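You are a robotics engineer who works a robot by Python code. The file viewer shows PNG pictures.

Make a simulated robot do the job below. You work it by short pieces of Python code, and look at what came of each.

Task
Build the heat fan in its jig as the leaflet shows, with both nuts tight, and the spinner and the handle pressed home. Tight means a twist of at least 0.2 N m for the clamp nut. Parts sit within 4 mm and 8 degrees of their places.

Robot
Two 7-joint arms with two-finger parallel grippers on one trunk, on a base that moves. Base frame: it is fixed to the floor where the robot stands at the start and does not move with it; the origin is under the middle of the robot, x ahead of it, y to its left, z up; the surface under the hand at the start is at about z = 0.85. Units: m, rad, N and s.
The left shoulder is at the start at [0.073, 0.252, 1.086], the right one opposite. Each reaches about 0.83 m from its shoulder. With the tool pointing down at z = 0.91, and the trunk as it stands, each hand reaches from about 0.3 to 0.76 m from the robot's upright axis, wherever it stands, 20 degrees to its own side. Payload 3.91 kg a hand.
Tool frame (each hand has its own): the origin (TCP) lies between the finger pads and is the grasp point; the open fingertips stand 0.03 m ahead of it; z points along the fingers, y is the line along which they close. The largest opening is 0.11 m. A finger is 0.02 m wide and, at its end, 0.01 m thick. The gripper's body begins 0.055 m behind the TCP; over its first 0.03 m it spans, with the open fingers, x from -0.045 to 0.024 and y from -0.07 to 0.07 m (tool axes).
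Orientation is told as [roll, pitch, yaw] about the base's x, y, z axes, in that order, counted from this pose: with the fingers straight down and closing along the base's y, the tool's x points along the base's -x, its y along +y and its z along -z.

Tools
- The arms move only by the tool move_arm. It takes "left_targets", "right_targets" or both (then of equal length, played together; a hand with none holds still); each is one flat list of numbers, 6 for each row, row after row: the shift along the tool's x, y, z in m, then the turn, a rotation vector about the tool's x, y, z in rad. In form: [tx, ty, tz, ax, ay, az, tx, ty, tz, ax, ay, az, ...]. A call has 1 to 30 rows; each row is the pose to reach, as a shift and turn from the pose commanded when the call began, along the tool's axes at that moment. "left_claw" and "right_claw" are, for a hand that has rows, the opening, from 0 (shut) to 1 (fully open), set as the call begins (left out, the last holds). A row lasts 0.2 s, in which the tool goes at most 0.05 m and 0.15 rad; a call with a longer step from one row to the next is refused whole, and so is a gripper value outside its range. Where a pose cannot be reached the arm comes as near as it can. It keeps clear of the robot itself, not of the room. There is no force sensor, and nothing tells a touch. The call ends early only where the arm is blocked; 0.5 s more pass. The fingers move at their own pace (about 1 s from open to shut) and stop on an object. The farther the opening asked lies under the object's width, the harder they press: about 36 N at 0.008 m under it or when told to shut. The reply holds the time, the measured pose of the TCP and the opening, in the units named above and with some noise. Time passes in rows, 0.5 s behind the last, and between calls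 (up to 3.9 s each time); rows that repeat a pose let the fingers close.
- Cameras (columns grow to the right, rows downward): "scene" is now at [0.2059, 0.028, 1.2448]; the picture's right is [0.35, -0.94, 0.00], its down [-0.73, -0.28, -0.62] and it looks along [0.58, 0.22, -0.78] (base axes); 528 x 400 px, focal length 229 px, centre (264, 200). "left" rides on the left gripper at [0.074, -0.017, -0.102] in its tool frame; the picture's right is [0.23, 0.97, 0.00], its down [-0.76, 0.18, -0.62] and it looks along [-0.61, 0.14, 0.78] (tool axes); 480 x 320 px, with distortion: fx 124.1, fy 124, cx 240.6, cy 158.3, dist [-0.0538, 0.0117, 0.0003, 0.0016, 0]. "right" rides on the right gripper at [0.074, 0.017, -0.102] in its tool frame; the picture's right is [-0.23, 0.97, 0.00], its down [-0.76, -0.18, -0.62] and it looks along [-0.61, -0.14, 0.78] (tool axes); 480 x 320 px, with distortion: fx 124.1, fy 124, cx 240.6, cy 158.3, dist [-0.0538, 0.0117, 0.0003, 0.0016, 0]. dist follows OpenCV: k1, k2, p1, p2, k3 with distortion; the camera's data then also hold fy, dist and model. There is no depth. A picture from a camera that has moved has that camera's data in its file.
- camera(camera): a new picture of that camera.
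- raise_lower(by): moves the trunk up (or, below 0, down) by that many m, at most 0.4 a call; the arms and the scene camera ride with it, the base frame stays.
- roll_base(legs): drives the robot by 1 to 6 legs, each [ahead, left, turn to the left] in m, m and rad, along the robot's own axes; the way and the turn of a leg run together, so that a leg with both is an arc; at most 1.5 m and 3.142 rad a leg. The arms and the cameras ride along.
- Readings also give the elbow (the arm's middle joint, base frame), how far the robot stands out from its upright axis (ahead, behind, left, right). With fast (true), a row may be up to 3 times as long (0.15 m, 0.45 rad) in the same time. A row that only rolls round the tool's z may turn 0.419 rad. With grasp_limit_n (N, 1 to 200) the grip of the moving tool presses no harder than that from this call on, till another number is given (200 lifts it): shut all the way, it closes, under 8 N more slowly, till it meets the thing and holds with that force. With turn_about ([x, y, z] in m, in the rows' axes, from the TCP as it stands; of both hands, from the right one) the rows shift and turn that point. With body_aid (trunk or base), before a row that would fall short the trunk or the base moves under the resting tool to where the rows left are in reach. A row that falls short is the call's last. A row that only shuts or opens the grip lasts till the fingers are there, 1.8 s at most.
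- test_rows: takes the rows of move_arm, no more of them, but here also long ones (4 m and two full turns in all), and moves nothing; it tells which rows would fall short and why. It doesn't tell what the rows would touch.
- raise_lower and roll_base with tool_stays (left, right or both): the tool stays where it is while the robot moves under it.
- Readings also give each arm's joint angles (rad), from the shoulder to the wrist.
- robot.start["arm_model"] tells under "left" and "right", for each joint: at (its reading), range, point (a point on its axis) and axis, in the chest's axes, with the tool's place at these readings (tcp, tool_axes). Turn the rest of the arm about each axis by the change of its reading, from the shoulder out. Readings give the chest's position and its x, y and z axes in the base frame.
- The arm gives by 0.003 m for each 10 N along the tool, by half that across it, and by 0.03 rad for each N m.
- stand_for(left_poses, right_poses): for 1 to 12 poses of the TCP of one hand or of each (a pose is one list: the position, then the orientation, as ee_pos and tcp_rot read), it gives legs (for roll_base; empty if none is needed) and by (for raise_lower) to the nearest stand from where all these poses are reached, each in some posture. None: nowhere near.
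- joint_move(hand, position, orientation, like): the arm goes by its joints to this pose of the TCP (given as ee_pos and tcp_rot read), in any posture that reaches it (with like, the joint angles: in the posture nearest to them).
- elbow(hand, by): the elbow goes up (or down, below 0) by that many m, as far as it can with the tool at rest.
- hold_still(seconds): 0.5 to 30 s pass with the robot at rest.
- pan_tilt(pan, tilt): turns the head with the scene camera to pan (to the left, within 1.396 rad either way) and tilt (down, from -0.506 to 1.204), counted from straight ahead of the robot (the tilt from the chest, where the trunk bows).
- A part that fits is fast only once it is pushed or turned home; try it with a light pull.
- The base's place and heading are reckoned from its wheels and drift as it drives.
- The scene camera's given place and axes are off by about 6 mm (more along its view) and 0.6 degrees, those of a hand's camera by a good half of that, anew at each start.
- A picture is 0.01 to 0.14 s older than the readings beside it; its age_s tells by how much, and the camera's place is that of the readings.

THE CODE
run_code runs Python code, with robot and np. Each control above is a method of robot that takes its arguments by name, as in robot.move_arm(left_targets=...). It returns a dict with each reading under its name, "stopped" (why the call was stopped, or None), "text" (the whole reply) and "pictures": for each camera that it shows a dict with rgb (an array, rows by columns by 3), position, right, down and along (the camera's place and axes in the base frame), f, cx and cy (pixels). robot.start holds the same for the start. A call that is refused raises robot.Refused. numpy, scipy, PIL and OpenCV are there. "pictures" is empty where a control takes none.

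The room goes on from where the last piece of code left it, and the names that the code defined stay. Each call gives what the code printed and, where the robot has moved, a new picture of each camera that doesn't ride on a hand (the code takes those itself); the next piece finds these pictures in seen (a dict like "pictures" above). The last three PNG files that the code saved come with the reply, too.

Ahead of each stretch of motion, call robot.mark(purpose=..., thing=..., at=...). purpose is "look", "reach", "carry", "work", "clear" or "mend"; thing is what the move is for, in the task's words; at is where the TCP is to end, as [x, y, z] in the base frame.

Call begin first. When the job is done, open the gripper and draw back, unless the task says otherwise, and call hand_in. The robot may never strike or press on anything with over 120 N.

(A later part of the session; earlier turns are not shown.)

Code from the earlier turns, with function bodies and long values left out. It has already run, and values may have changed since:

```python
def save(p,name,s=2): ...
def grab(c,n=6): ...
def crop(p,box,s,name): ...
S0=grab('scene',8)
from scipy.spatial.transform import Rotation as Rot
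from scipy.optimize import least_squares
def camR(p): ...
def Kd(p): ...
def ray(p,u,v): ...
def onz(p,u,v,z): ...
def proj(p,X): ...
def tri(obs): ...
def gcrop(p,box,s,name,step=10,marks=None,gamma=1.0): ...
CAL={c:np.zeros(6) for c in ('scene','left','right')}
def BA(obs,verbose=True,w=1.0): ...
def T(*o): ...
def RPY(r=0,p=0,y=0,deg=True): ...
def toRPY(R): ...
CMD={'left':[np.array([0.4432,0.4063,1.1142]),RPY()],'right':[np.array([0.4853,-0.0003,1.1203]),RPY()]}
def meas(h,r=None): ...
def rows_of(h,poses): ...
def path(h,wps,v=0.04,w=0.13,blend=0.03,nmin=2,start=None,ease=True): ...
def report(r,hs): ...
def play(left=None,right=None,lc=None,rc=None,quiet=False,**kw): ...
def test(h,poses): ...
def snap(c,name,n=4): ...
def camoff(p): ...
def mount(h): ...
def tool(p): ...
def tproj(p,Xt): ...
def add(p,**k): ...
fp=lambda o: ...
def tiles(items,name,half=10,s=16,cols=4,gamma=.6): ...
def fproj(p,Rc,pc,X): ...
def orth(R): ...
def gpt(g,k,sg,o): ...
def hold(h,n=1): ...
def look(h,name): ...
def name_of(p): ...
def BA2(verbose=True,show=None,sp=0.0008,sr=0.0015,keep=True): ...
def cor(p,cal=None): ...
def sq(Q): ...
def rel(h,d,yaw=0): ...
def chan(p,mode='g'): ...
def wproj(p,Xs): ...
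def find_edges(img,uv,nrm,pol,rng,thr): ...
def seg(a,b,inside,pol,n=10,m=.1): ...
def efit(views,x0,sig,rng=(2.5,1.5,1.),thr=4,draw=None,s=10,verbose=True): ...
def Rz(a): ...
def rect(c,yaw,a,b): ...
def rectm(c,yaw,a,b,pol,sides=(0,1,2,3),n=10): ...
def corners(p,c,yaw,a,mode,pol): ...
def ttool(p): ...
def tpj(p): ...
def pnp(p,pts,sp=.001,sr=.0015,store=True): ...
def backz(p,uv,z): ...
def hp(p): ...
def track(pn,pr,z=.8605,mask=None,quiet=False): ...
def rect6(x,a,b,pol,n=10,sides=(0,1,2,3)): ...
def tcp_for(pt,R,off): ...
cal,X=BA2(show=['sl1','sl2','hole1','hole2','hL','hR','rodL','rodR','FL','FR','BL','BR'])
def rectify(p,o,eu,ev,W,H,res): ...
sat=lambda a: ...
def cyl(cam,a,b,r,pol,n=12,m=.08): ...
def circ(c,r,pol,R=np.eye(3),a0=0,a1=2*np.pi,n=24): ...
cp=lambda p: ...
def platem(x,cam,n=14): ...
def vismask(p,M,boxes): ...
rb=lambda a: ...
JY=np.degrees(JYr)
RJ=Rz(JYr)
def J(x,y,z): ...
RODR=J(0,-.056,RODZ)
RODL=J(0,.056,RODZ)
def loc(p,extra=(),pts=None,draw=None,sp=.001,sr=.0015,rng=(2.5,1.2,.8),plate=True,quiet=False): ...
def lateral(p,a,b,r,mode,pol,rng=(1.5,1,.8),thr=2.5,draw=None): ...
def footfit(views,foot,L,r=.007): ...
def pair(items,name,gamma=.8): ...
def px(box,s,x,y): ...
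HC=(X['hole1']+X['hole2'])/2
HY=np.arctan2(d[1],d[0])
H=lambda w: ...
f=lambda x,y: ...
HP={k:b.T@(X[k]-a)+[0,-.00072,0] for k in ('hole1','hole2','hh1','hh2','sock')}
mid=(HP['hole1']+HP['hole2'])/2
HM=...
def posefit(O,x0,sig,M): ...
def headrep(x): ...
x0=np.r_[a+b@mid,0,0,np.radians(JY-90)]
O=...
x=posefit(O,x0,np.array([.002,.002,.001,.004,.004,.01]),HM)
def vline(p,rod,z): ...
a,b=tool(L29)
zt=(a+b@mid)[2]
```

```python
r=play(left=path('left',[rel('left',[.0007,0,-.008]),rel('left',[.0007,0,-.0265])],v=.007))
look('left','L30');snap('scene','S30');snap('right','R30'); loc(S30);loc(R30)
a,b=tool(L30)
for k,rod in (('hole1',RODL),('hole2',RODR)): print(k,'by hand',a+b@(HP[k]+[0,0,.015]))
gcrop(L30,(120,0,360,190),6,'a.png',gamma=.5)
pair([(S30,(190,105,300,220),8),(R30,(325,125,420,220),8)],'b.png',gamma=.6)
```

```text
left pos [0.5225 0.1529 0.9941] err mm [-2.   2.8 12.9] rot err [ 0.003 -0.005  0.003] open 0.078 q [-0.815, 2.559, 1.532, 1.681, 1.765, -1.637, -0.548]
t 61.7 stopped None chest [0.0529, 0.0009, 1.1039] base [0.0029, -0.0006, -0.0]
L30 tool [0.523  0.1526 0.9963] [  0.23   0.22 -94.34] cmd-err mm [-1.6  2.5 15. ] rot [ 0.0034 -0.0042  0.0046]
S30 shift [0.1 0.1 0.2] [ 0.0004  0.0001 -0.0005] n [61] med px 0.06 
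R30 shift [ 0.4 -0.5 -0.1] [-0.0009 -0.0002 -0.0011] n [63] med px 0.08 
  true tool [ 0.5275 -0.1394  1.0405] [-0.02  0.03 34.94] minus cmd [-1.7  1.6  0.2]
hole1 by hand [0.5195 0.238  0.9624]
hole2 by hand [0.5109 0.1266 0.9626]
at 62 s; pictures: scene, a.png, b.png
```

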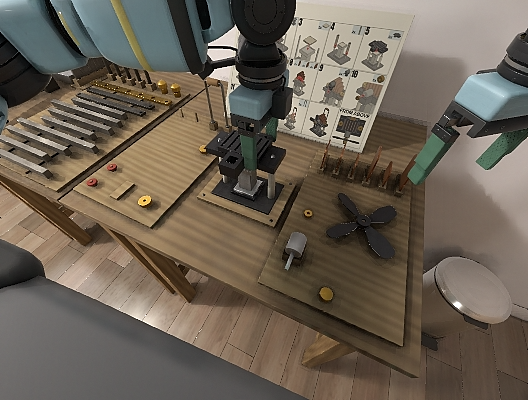

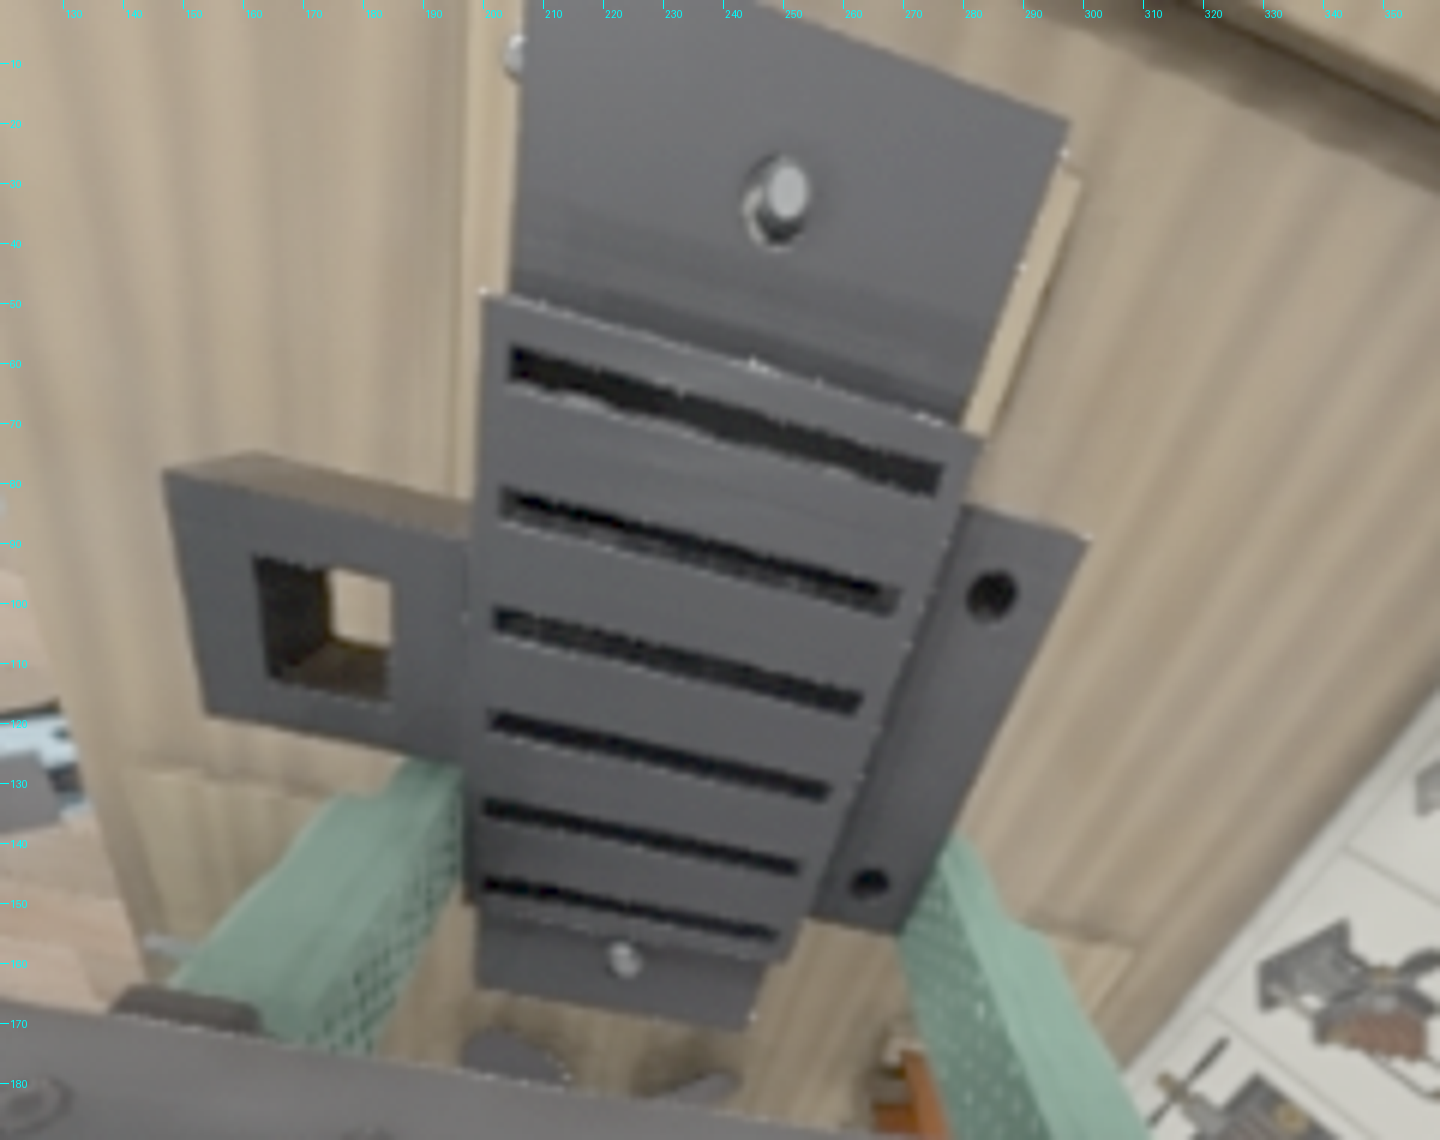

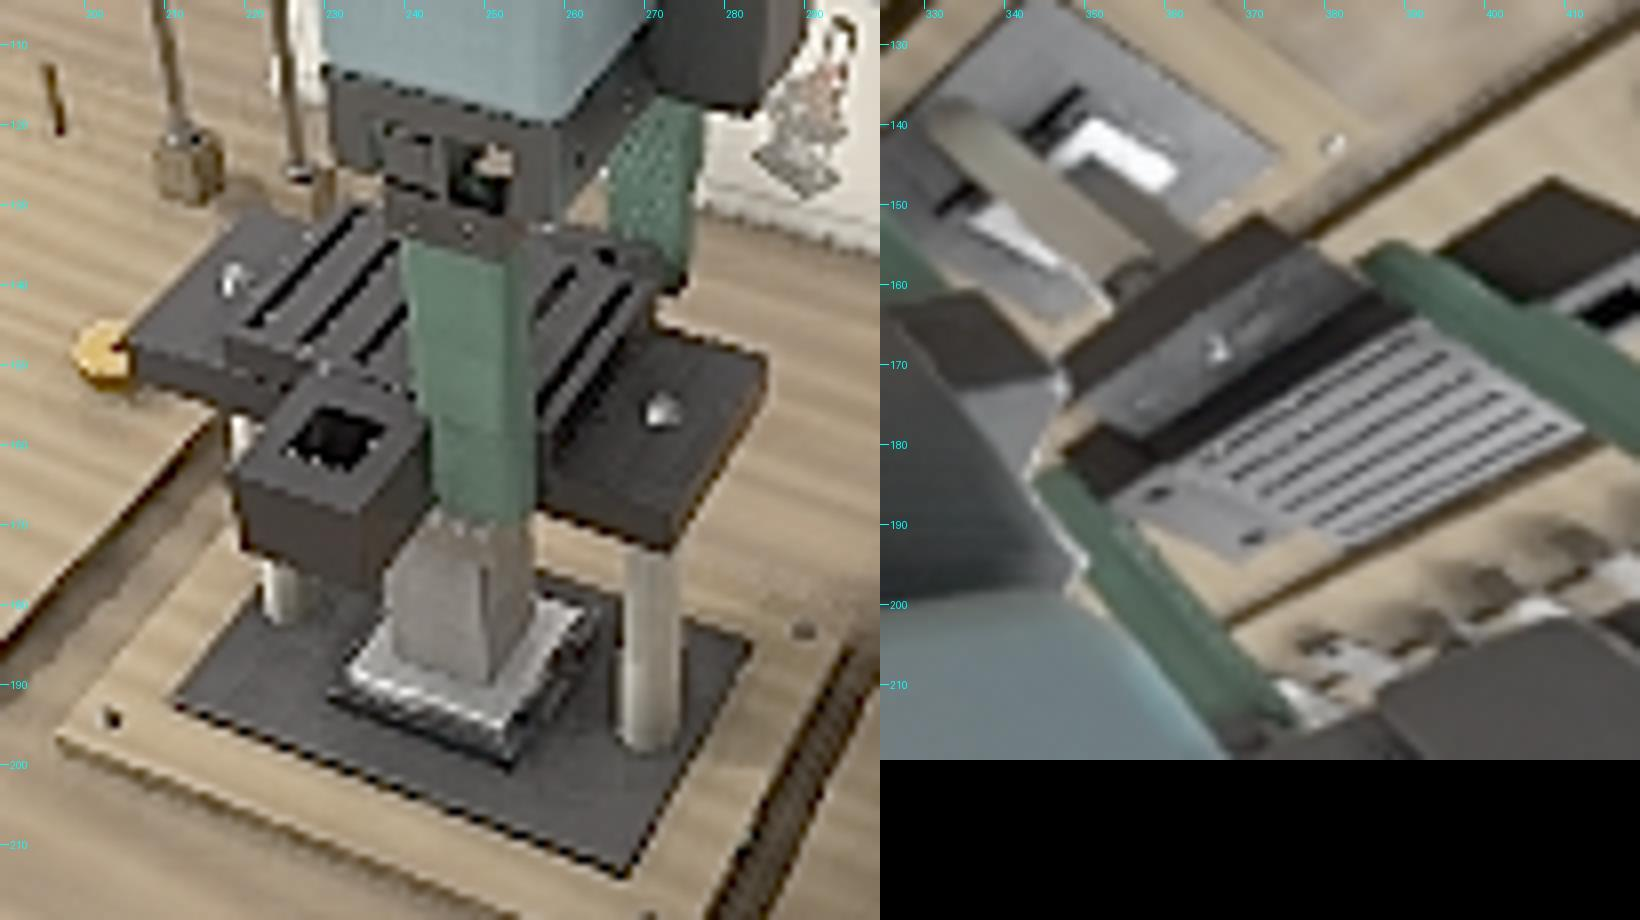

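```python
robot.mark(purpose='mend',thing='heat sink head',at=[.5245,.153,.981])
r=play(left=[rel('left',[.0003,.0003,.009]),rel('left',[.0008,.0007,.0145]),rel('left',[.001,.001,.0155])])
look('left','L31');snap('scene','S31');snap('right','R31'); loc(S31);loc(R31)
tiles([(L31,248.8,33),(L30,248.8,33),(L31,223,159.5),(L30,223,159.5)],'a.png',half=11,s=18,gamma=.7)
```

```text
left pos [0.5242 0.1504 0.9963] err mm [-1.3 -0.7 -0.4] rot err [0.002 0.001 0.005] open 0.078 q [-0.808, 2.559, 1.525, 1.677, 1.773, -1.635, -0.55]
t 62.6 stopped None chest [0.055, -0.0006, 1.1028] base [0.0029, -0.0007, -0.0]
L31 tool [0.526  0.1528 0.9967] [ -0.07   0.16 -94.39] cmd-err mm [ 0.4  1.7 -0.1] rot [0.0029 0.001  0.0036]
S31 shift [-0.1  0.   0.3] [ 0.0005 -0.0001 -0.0001] n [65] med px 0.06 
R31 shift [ 0.9  0.5 -0.2] [-0.0003 -0.0003 -0.0013] n [62] med px 0.07 
  true tool [ 0.5292 -0.1397  1.0402] [ 0.04  0.11 34.92] minus cmd [-0.   1.3 -0.1]
at 63 s; pictures: scene, a.png
```

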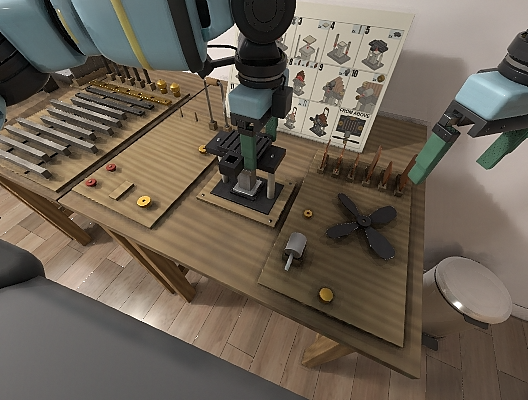

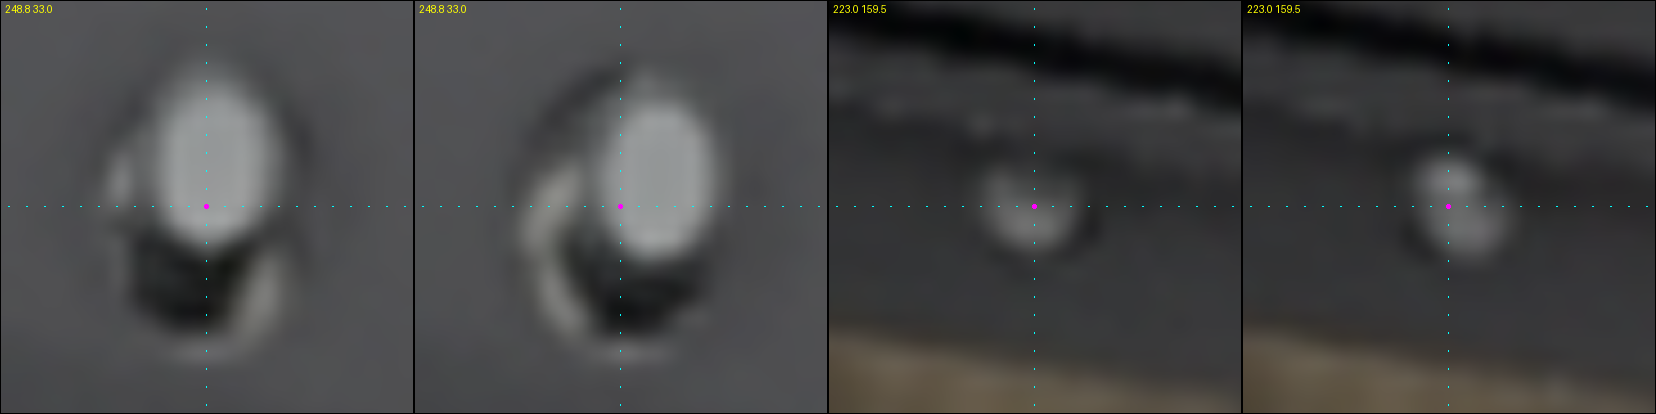

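```python
a=rel('left',[0,.0014,0])
r=play(left=[a]+path('left',[(a[0]+[0,0,-.006],None)],v=.003,start=a))
look('left','L32');snap('scene','S32')
tiles([(L32,248.8,33),(L31,248.8,33),(L32,223,159.5),(L31,223,159.5)],'a.png',half=11,s=18,gamma=.7)
```

```text
left pos [0.5245 0.1526 0.9903] err mm [-1.   0.1 -0.4] rot err [ 0.001 -0.001  0.005] open 0.078 q [-0.813, 2.553, 1.518, 1.682, 1.768, -1.623, -0.553]
t 63.8 stopped None chest [0.0548, -0.0007, 1.103] base [0.0029, -0.0006, -0.0]
L32 tool [0.525  0.1533 0.9912] [ -0.1    0.05 -94.41] cmd-err mm [-0.6  0.8  0.5] rot [0.001  0.0017 0.0034]
at 64 s; pictures: scene, a.png
```

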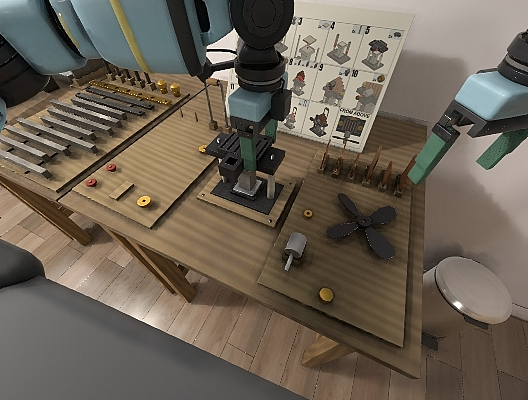

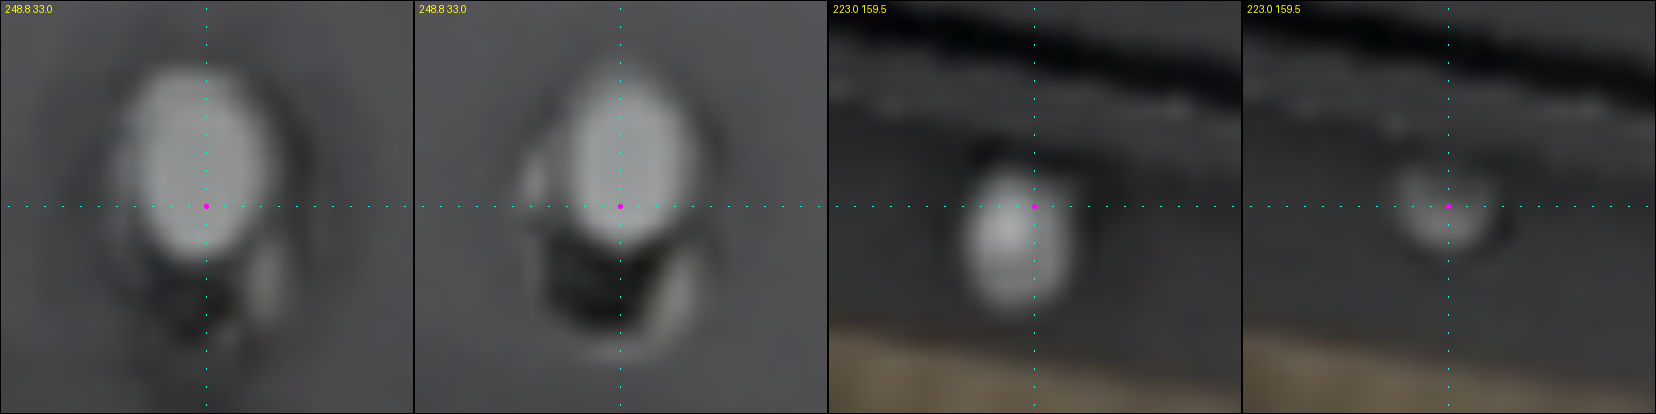

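```python
robot.mark(purpose='carry',thing='heat sink head',at=[.5245,.153,.981])
r=play(left=path('left',[rel('left',[-.0004,0,-.0105])],v=.004))
look('left','L33');snap('scene','S33');snap('right','R33'); loc(S33);loc(R33)
a,b=tool(L33)
for k,rod in (('hole1',RODL),('hole2',RODR)): print(k,'by hand',a+b@(HP[k]+[0,0,.015]))
pair([(S33,(190,105,300,220),8),(R33,(325,125,420,220),8)],'b.png',gamma=.6)
```

```text
left pos [0.5246 0.1529 0.9797] err mm [-0.5  0.4 -0.5] rot err [ 0.004 -0.003  0.002] open 0.078 q [-0.848, 2.552, 1.531, 1.693, 1.738, -1.623, -0.545]
t 65.1 stopped None chest [0.0549, 0.0004, 1.1045] base [0.0029, -0.0006, -0.0]
L33 tool [0.5248 0.1534 0.9812] [  0.03   0.21 -94.38] cmd-err mm [-0.4  0.9  1. ] rot [ 0.0035 -0.0008  0.0039]
S33 shift [-0.1  0.1  0.4] [ 0.0005 -0.0005 -0.0008] n [61] med px 0.08 
R33 shift [ 1.  -0.3  0.4] [ 0.0004 -0.0006 -0.0015] n [52] med px 0.06 
  true tool [ 0.529  -0.1405  1.0407] [ 0.06  0.06 34.92] minus cmd [-0.2  0.5  0.4]
hole1 by hand [0.5212 0.2388 0.9474]
hole2 by hand [0.5126 0.1274 0.9476]
at 65 s; pictures: scene, b.png
```

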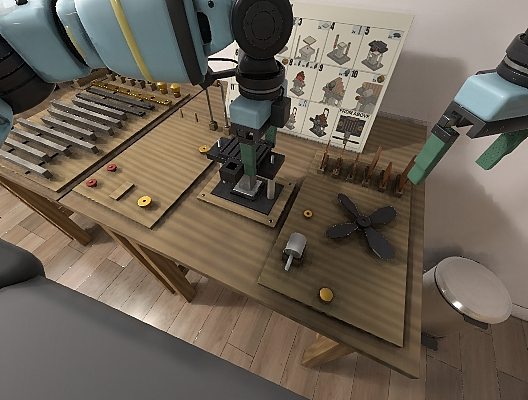

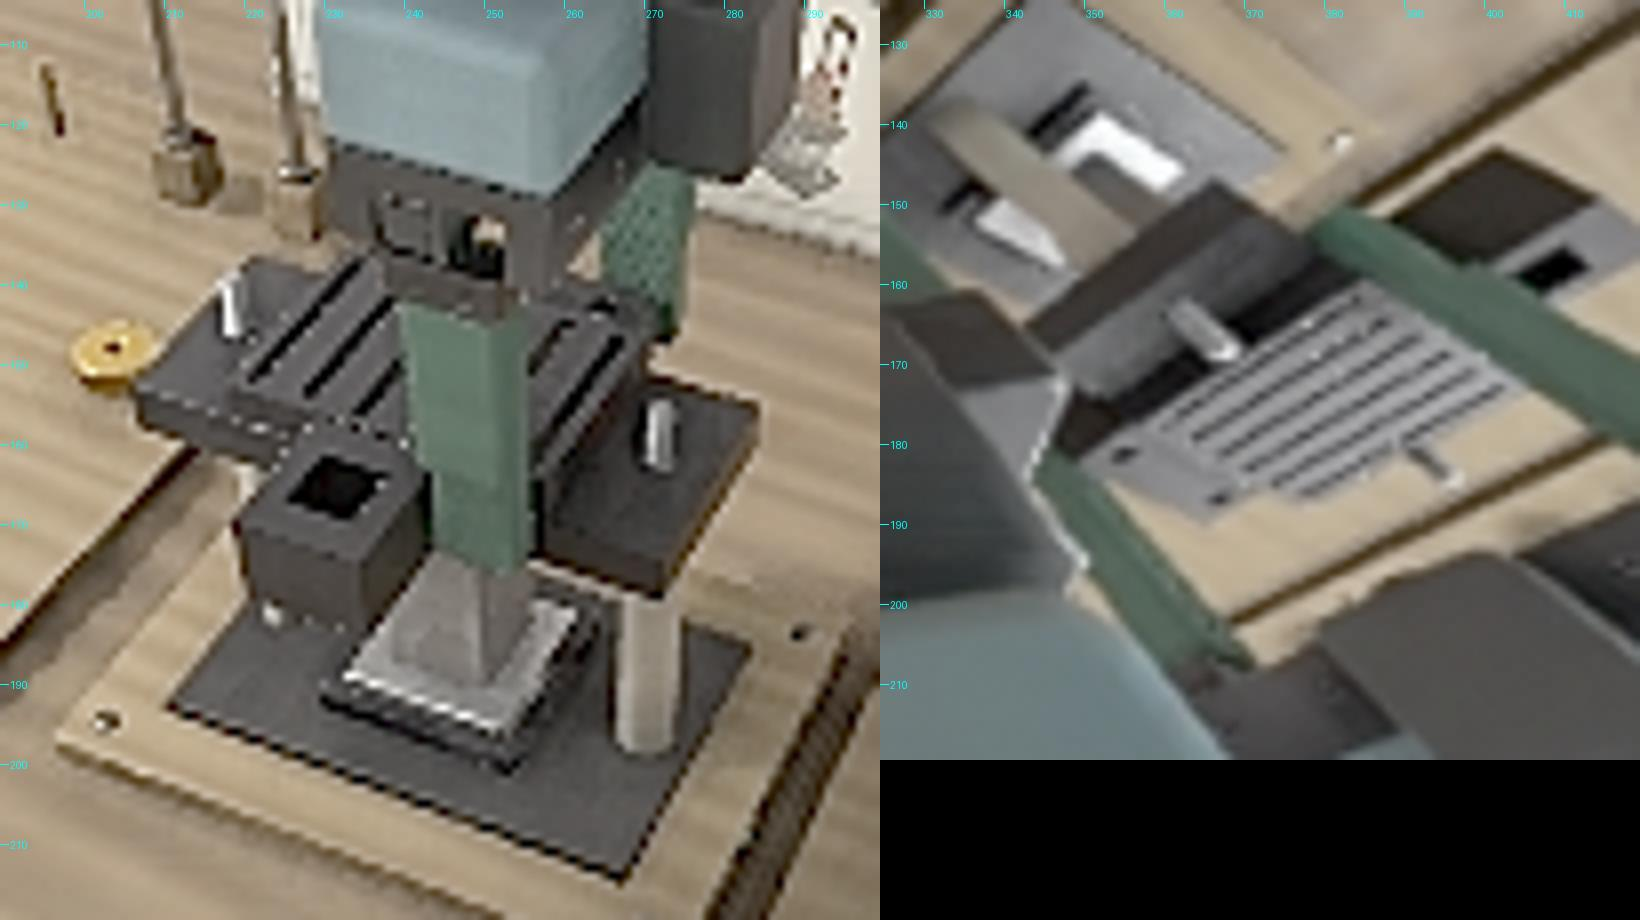

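```python
print(X['red1'],X['red2'])
robot.mark(purpose='clear',thing='heat sink head',at=[.525,.153,1.03])
r=play(left=hold('left'),lc=0.09,quiet=True)
look('left','L34')
Rw=RPY(0,0,JY-90); c=CMD['left'][0]
pl=path('left',[(c+[0,0,.055],None),([.485,.36,1.03],Rw),([.4605,.5096,.96],Rw),([.4605,.5096,.925],Rw)],blend=.03)
test('left',pl)
play(left=pl[:2],quiet=True)
robot.mark(purpose='reach',thing='red washer',at=[.4605,.5096,.897])
r=play(left=pl[2:],lc=0.036)
look('left','L35');snap('scene','S35');snap('right','R35'); loc(S35);loc(R35)
gcrop(L35,(170,70,310,190),10,'a.png',marks=proj(cor(L35),list(X.values())),gamma=.8)
pair([(S35,(190,115,300,220),8),(R35,(325,125,420,220),8)],'b.png',gamma=.6)
pair([(L4,(420,100,470,130),14),(R1,(445,140,480,170),14),(S0,(75,155,120,190),10)],'c.png',gamma=.6)
```

```text
[0.4053 0.5149 0.8725] [0.4602 0.5096 0.8715]
L34 tool [0.5247 0.1533 0.9802] [  0.07   0.3  -94.42] cmd-err mm [-0.4  0.8 -0. ] rot [ 0.0051 -0.0016  0.0032]
every row is in reach
left pos [0.4583 0.5109 0.9246] err mm [-2.2  1.3 -0.4] rot err [0.    0.    0.004] open 0.0357 q [-0.747, 1.742, 1.302, 1.712, 1.623, -1.585, -1.342]
t 69.3 stopped None chest [0.0548, -0.0004, 1.1014] base [0.0029, -0.0006, -0.0]
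L35 tool [0.459  0.5117 0.9266] [ -0.06  -0.01 -94.34] cmd-err mm [-1.5  2.1  1.6] rot [-0.      0.001   0.0032]
S35 shift [-0.7 -0.3  1.1] [ 0.0002 -0.0004 -0.0002] n [63] med px 0.08 
R35 shift [ 1.4 -1.6  1.5] [ 0.0007 -0.0006 -0.0013] n [50] med px 0.08 
  true tool [ 0.5293 -0.1418  1.0418] [ 0.07  0.04 34.93] minus cmd [ 0.1 -0.8  1.5]
at 69 s; pictures: scene, a.png, b.png, c.png
```

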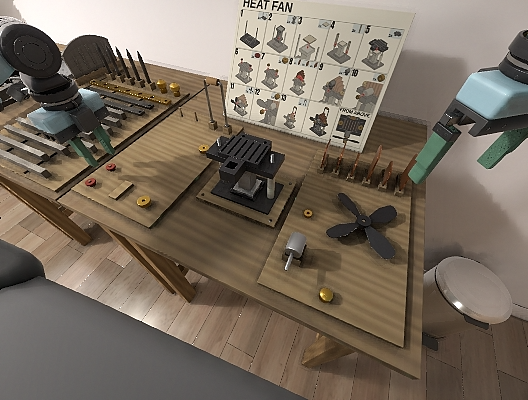

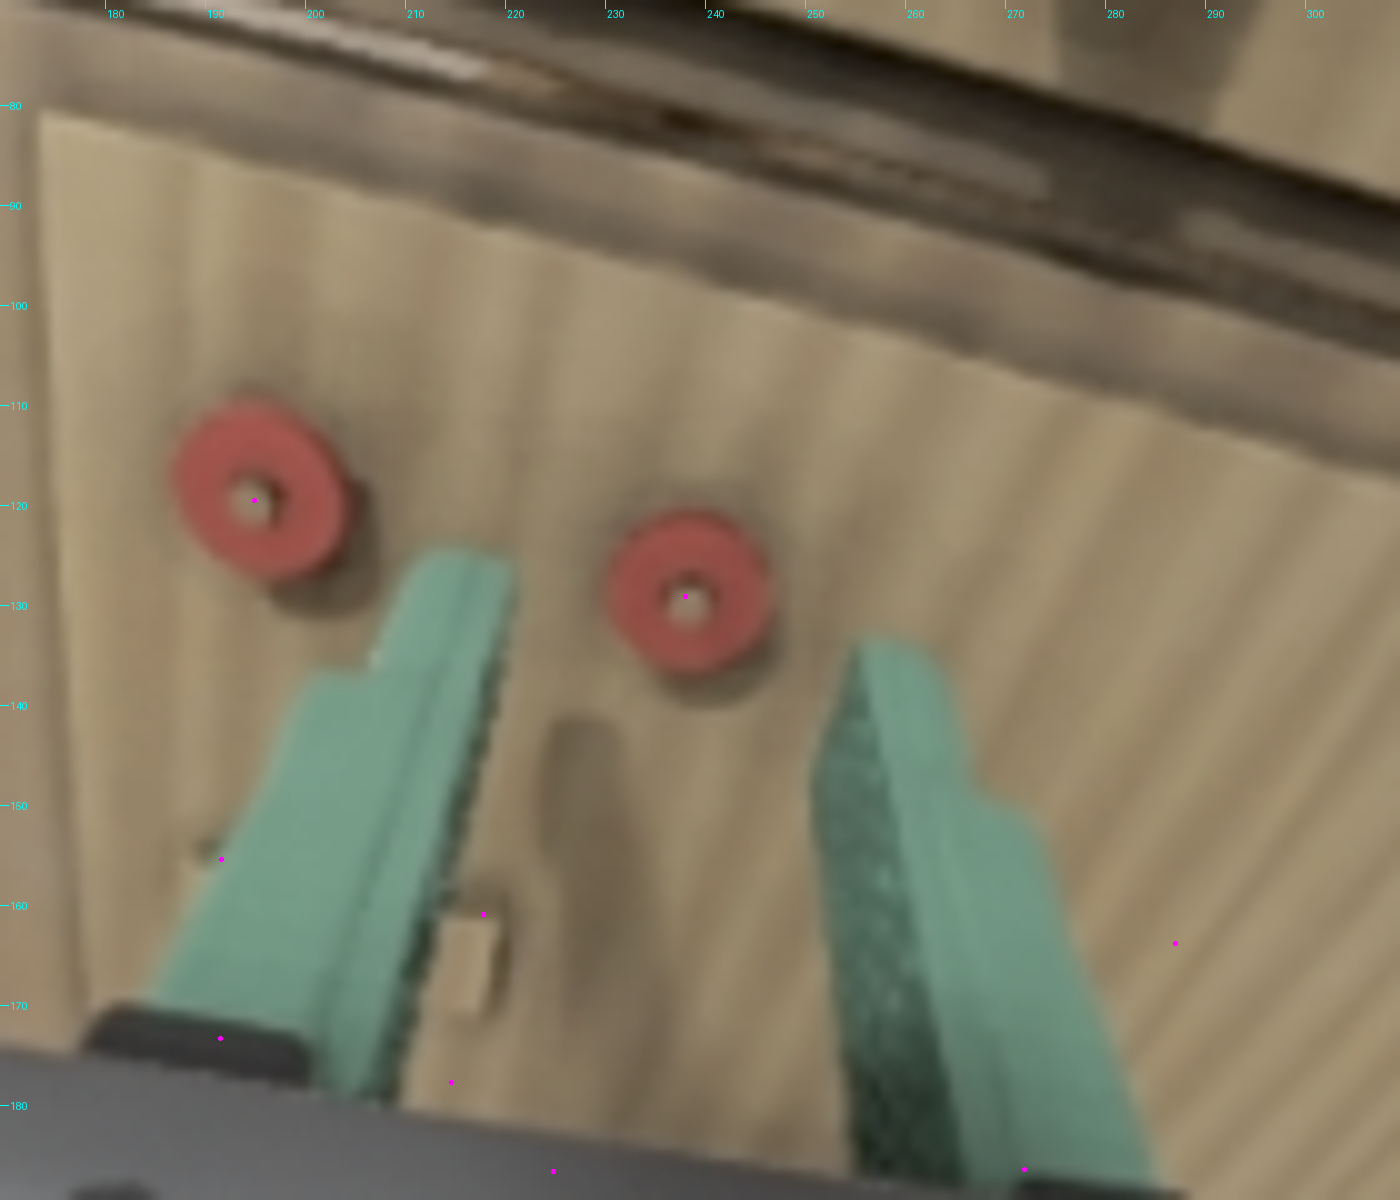

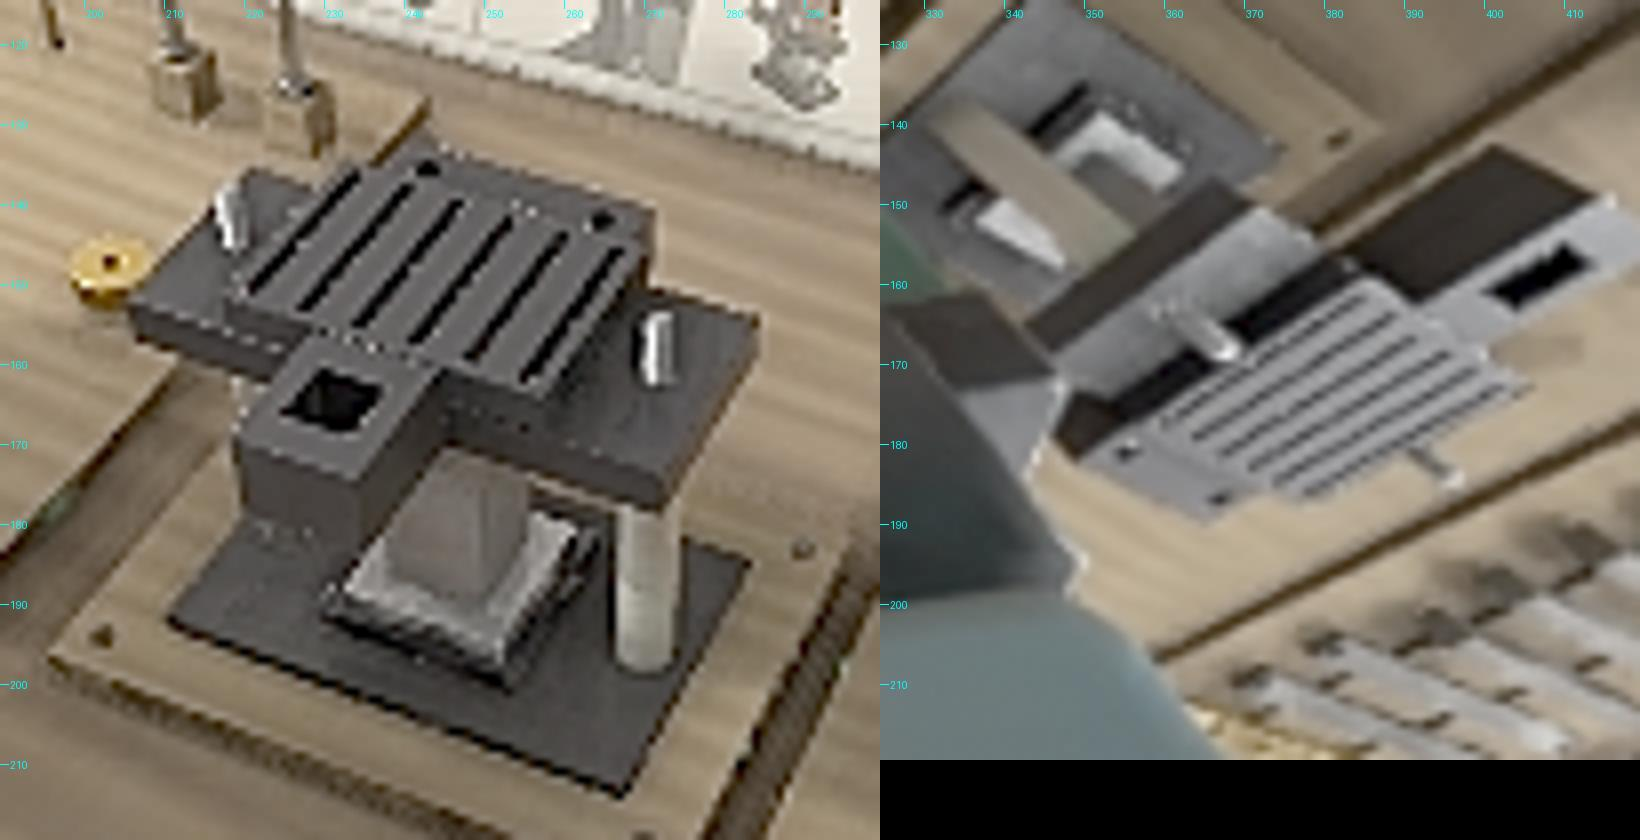

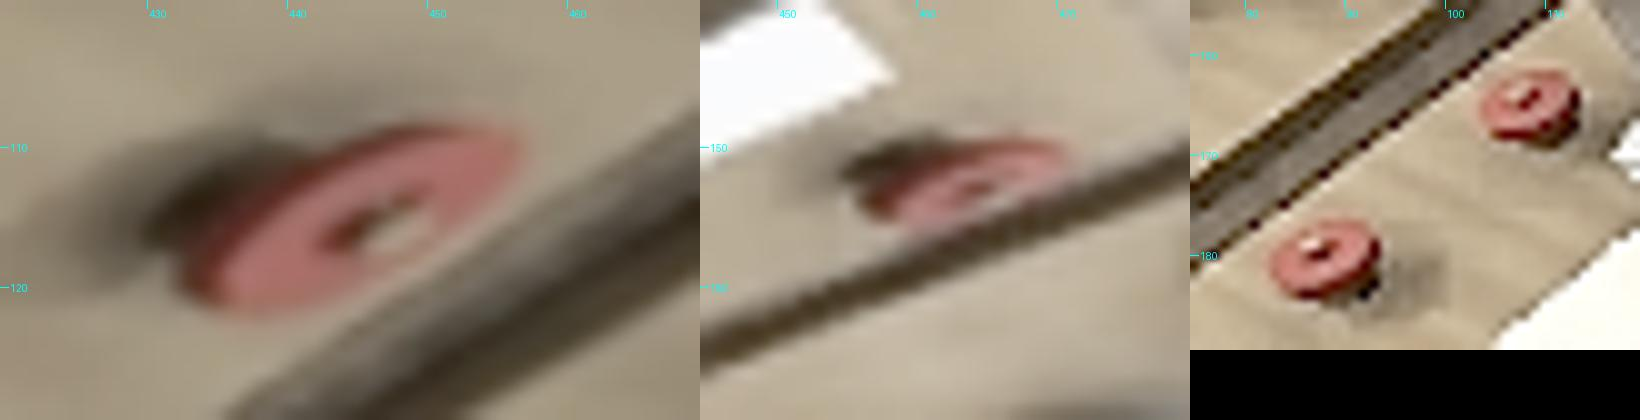

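```python
def disc(cam,c,r,t,pol,R=np.eye(3),n=28):
    """silhouette of a disc whose top centre is c, thickness t along -R[:,2]"""
    M=circ(c,r,pol,R,n=n); rad=M[:,:3]-c; side=((cam-M[:,:3])*rad).sum(1)>0
    s=1 if (cam-c)@R[:,2]>0 else -1
    if s<0: side=~side
    d=np.outer(side,-R[:,2]*t); M[:,:3]+=d;M[:,3:6]+=d;M[:,6:9]+=d; return M
red=lambda a:200*(a[...,0]-a[...,1])/(a[...,0]+a[...,1]+20)
pnp(L35,dict(red1=(194.4,119.6),red2=(238.2,129.8)),store=False)
W={}
for k,ps in (('red2',(L35,L2,L1,L4,L7)),('red1',(L35,L2,L6,L1))):
    W[k]=efit([(p,red,(lambda c:lambda x:disc(c,x[:3],x[3],x[4],-1))(cp(p))) for p in ps],[*X[k][:2],.870,.01,.003],[.002,.002,.002,.002,.002],thr=2,draw='a.png' if k=='red2' else None)
```

```text
L35 shift [ 0.1 -0.1 -1.1] [0.0002 0.     0.0003] {'red1': (0.2, 0.2), 'red2': (-0.2, -0.3)}
  true tool [0.4591 0.5117 0.9254] [ -0.06   0.   -94.32] minus cmd [-1.4  2.1  0.4]
fit [0.4603 0.5086 0.8711 0.0108 0.0026] sd [0.0001 0.0001 0.0002 0.0001 0.0003] n [26, 28, 28, 25, 20] rms px 0.44
fit [0.4056 0.5146 0.8704 0.0107 0.0033] sd [0.0001 0.0001 0.0002 0.0001 0.0005] n [28, 28, 28, 28] rms px 0.32
at 69 s; pictures: a.png
```

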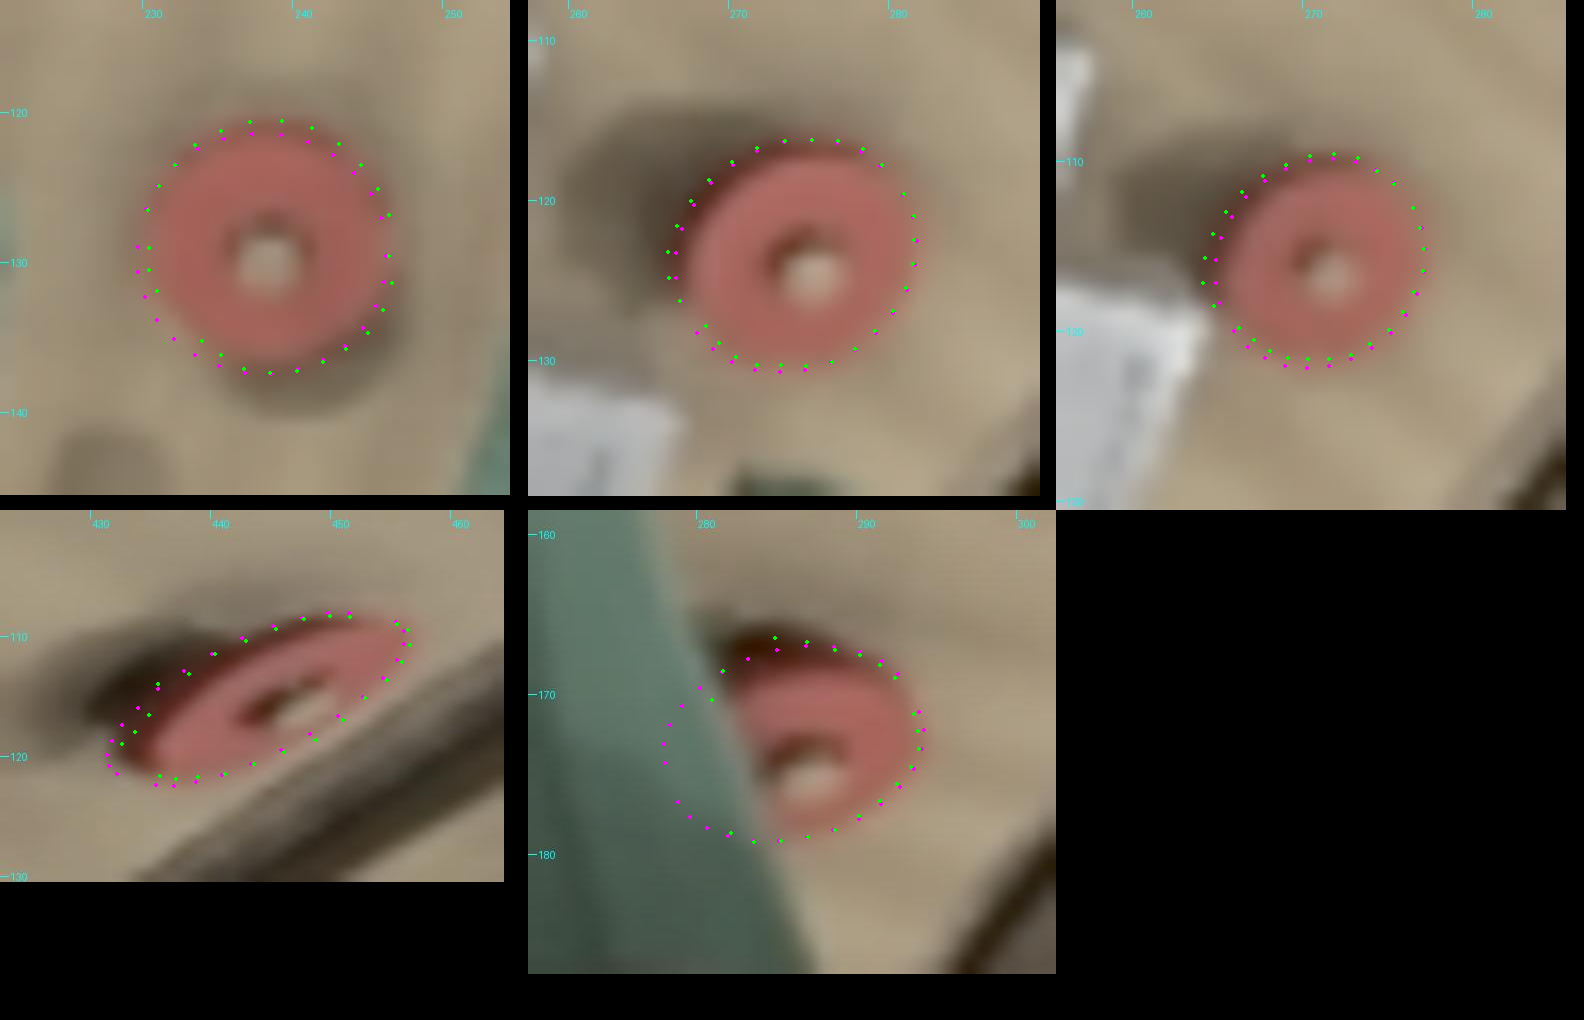

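```python
r=play(left=path('left',[([.4612,.5083,.91],Rw),([.4612,.5083,.8955],Rw)],v=.014,blend=.006),lc=0.031)
r=play(left=hold('left'),lc=0.0,grasp_limit_n=18)
look('left','L36')
t_,M_=mount('left'); TC={h:mount(h)[0]+mount(h)[1]@CAL[h][:3] for h in('left','right')}
FLIP=np.diag([1.,-1,-1])
def inhand_disc(p,mode,x0,sig,pol=-1,draw=None,thr=2):
    return efit([(p,mode,lambda x:disc(TC[p['cam']],x[:3],x[3],x[4],pol,FLIP),tpj(p))],x0,sig,thr=thr,draw=draw)
x=inhand_disc(L36,red,[0,0,.025,.0106,.003],[.003,.002,.0005,.0003,.0003],draw='a.png')
gcrop(L36,(205,105,270,165),16,'b.png',gamma=.8)
```

```text
left pos [0.4593 0.5089 0.8935] err mm [-1.9  0.6 -2. ] rot err [0.    0.    0.004] open 0.031 q [-0.787, 1.747, 1.257, 1.712, 1.606, -1.503, -1.337]
t 70.5 stopped None chest [0.0549, -0.0005, 1.1014] base [0.0029, -0.0006, -0.0]
left pos [0.4592 0.5089 0.8934] err mm [-2.   0.6 -2.1] rot err [0.    0.    0.004] open 0.0203 q [-0.787, 1.747, 1.257, 1.712, 1.606, -1.501, -1.337]
t 71.2 stopped None chest [0.0548, -0.0005, 1.1014] base [0.0029, -0.0006, -0.0]
L36 tool [0.4597 0.5107 0.896 ] [  0.05  -0.01 -94.3 ] cmd-err mm [-1.5  2.4  0.5] rot [-0.0003 -0.0009  0.0038]
fit [-0.0016  0.      0.0249  0.0107  0.0044] sd [0.0004 0.0001 0.0005 0.0001 0.0008] n [28] rms px 0.42
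at 71 s; pictures: scene, a.png, b.png
```

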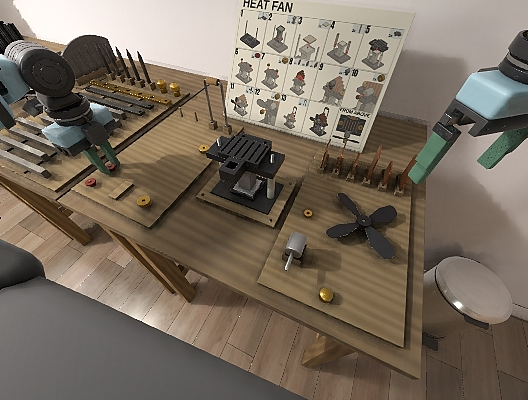

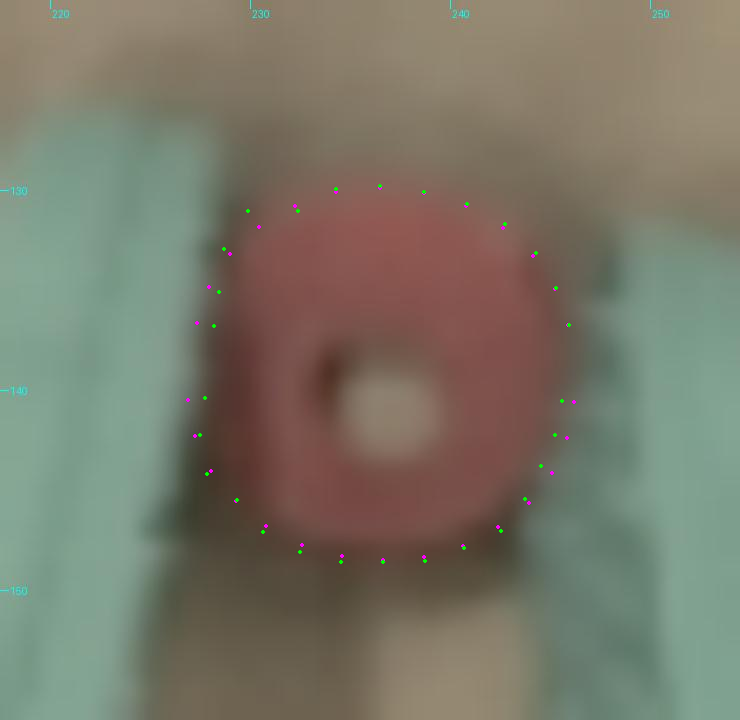

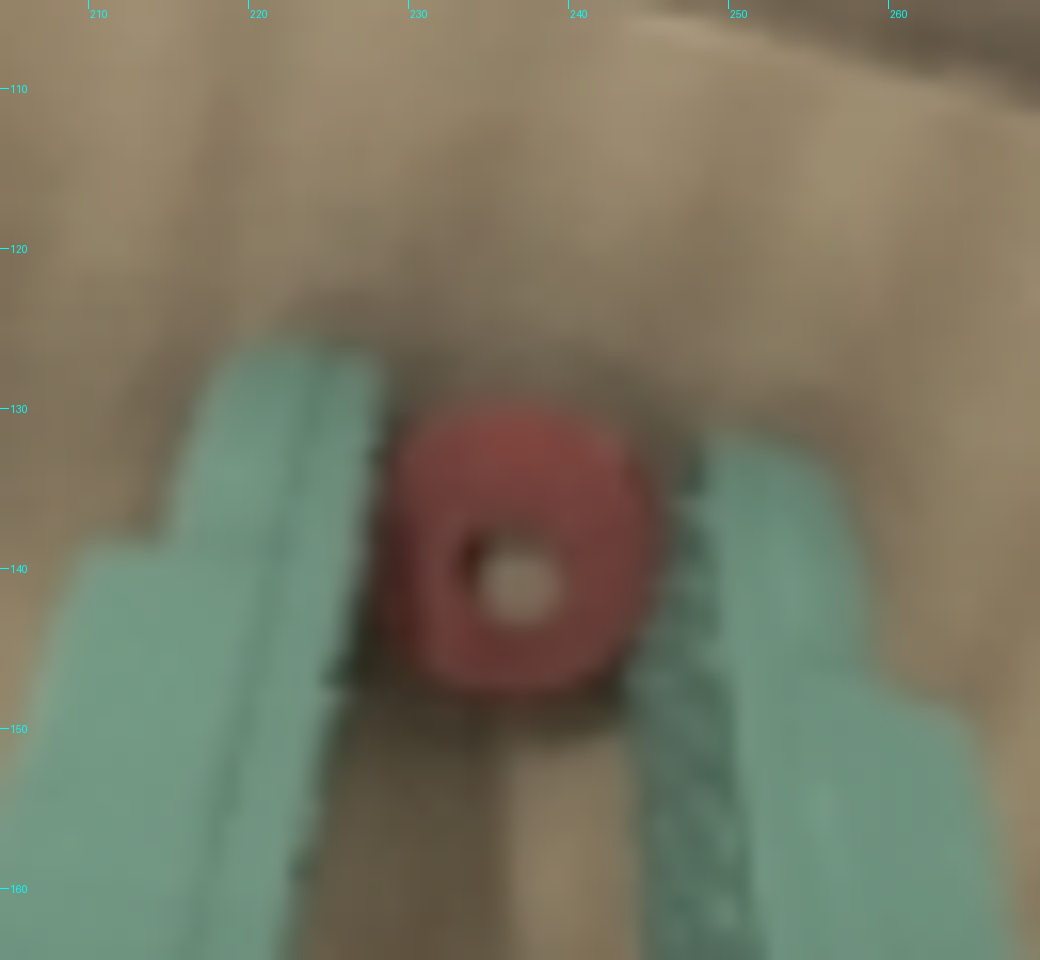

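```python
lg=lambda a:60*np.log(a.mean(2)+8)
def slotm(x,d,which=range(6),n=6,sock=True):
    """x: head pose (ear top centre, euler xyz); d: pitch, half width, half length, height, socket b, socket half"""
    R=Rot.from_euler('xyz',x[3:6]).as_matrix(); out=[]
    for i in which:
        c=np.array([(i-2.5)*d[0],0,d[3]]); Q=rect(c,0,d[1],d[2])
        for j in range(4): out.append(seg(Q[j],Q[(j+1)%4],c+([0,0,0]),1,n if j%2==0 else 1,.08 if j%2==0 else .5))
    if sock:
        c=np.array([0,d[4],d[3]]); Q=rect(c,0,d[5],d[5])
        for j in range(4): out.append(seg(Q[j],Q[(j+1)%4],c,1,3,.2))
    M=np.vstack(out)
    # the inner point: straight across the edge
    t=M[:,3:6]-M[:,:3]; t/=np.linalg.norm(t,axis=1)[:,None]; v=M[:,6:9]-M[:,:3]; v-=t*(v*t).sum(1)[:,None]; M[:,6:9]=M[:,:3]+v
    for k in (0,3,6): M[:,k:k+3]=M[:,k:k+3]@R.T+x[:3]
    return M
x=efit([(p,lg,lambda x:slotm(np.r_[x[:2],.875,0,0,x[2]],x[3:])) for p in (L24,L25,L13)],[*HC[:2],HY,.014,.002,.0255,.01,-.0478,.008],[.001,.001,.01,.0005,.0005,.001,.001,.001,.001],rng=(1.2,.9,.8),draw='a.png')
HD=x[3:]; print((x[:2]-HC[:2])*1e3)
# head in the jig, seen from L34 (camera pose free), then rods' tips
x0=np.r_[J(0,0,.962),0,0,np.radians(JY-90)]
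xs=efit([(p,lg,lambda x:slotm(x,HD)) for p in (S35,R35)],x0,[.001,.001,.002,.005,.005,.01],rng=(1.,.8,.6)); print('jig frame mm',RJ.T@(xs[:3]-x0[:3])*1e3,np.degrees(xs[5])-JY+90)
tiles([(L34,*wproj(L34,RODL)[0]),(L34,*wproj(L34,RODR)[0])],'b.png',half=16,s=20,gamma=.7)
```

```text
fit [ 0.6002  0.4562 -0.16    0.014   0.0016  0.025   0.0107 -0.0479  0.008 ] sd [0.0001 0.0001 0.0011 0.     0.     0.0001 0.0002 0.0001 0.0001] n [96, 95, 30] rms px 0.26
[0.361  0.1221]
fit [ 0.5163  0.1808  0.9638  0.0217  0.0017 -1.6566] sd [0.0002 0.0001 0.0001 0.0046 0.0023 0.0041] n [94, 90] rms px 0.30
jig frame mm [ 0.5618 -0.9869  1.8486] -0.3964790716355111
at 71 s; pictures: a.png, b.png
```

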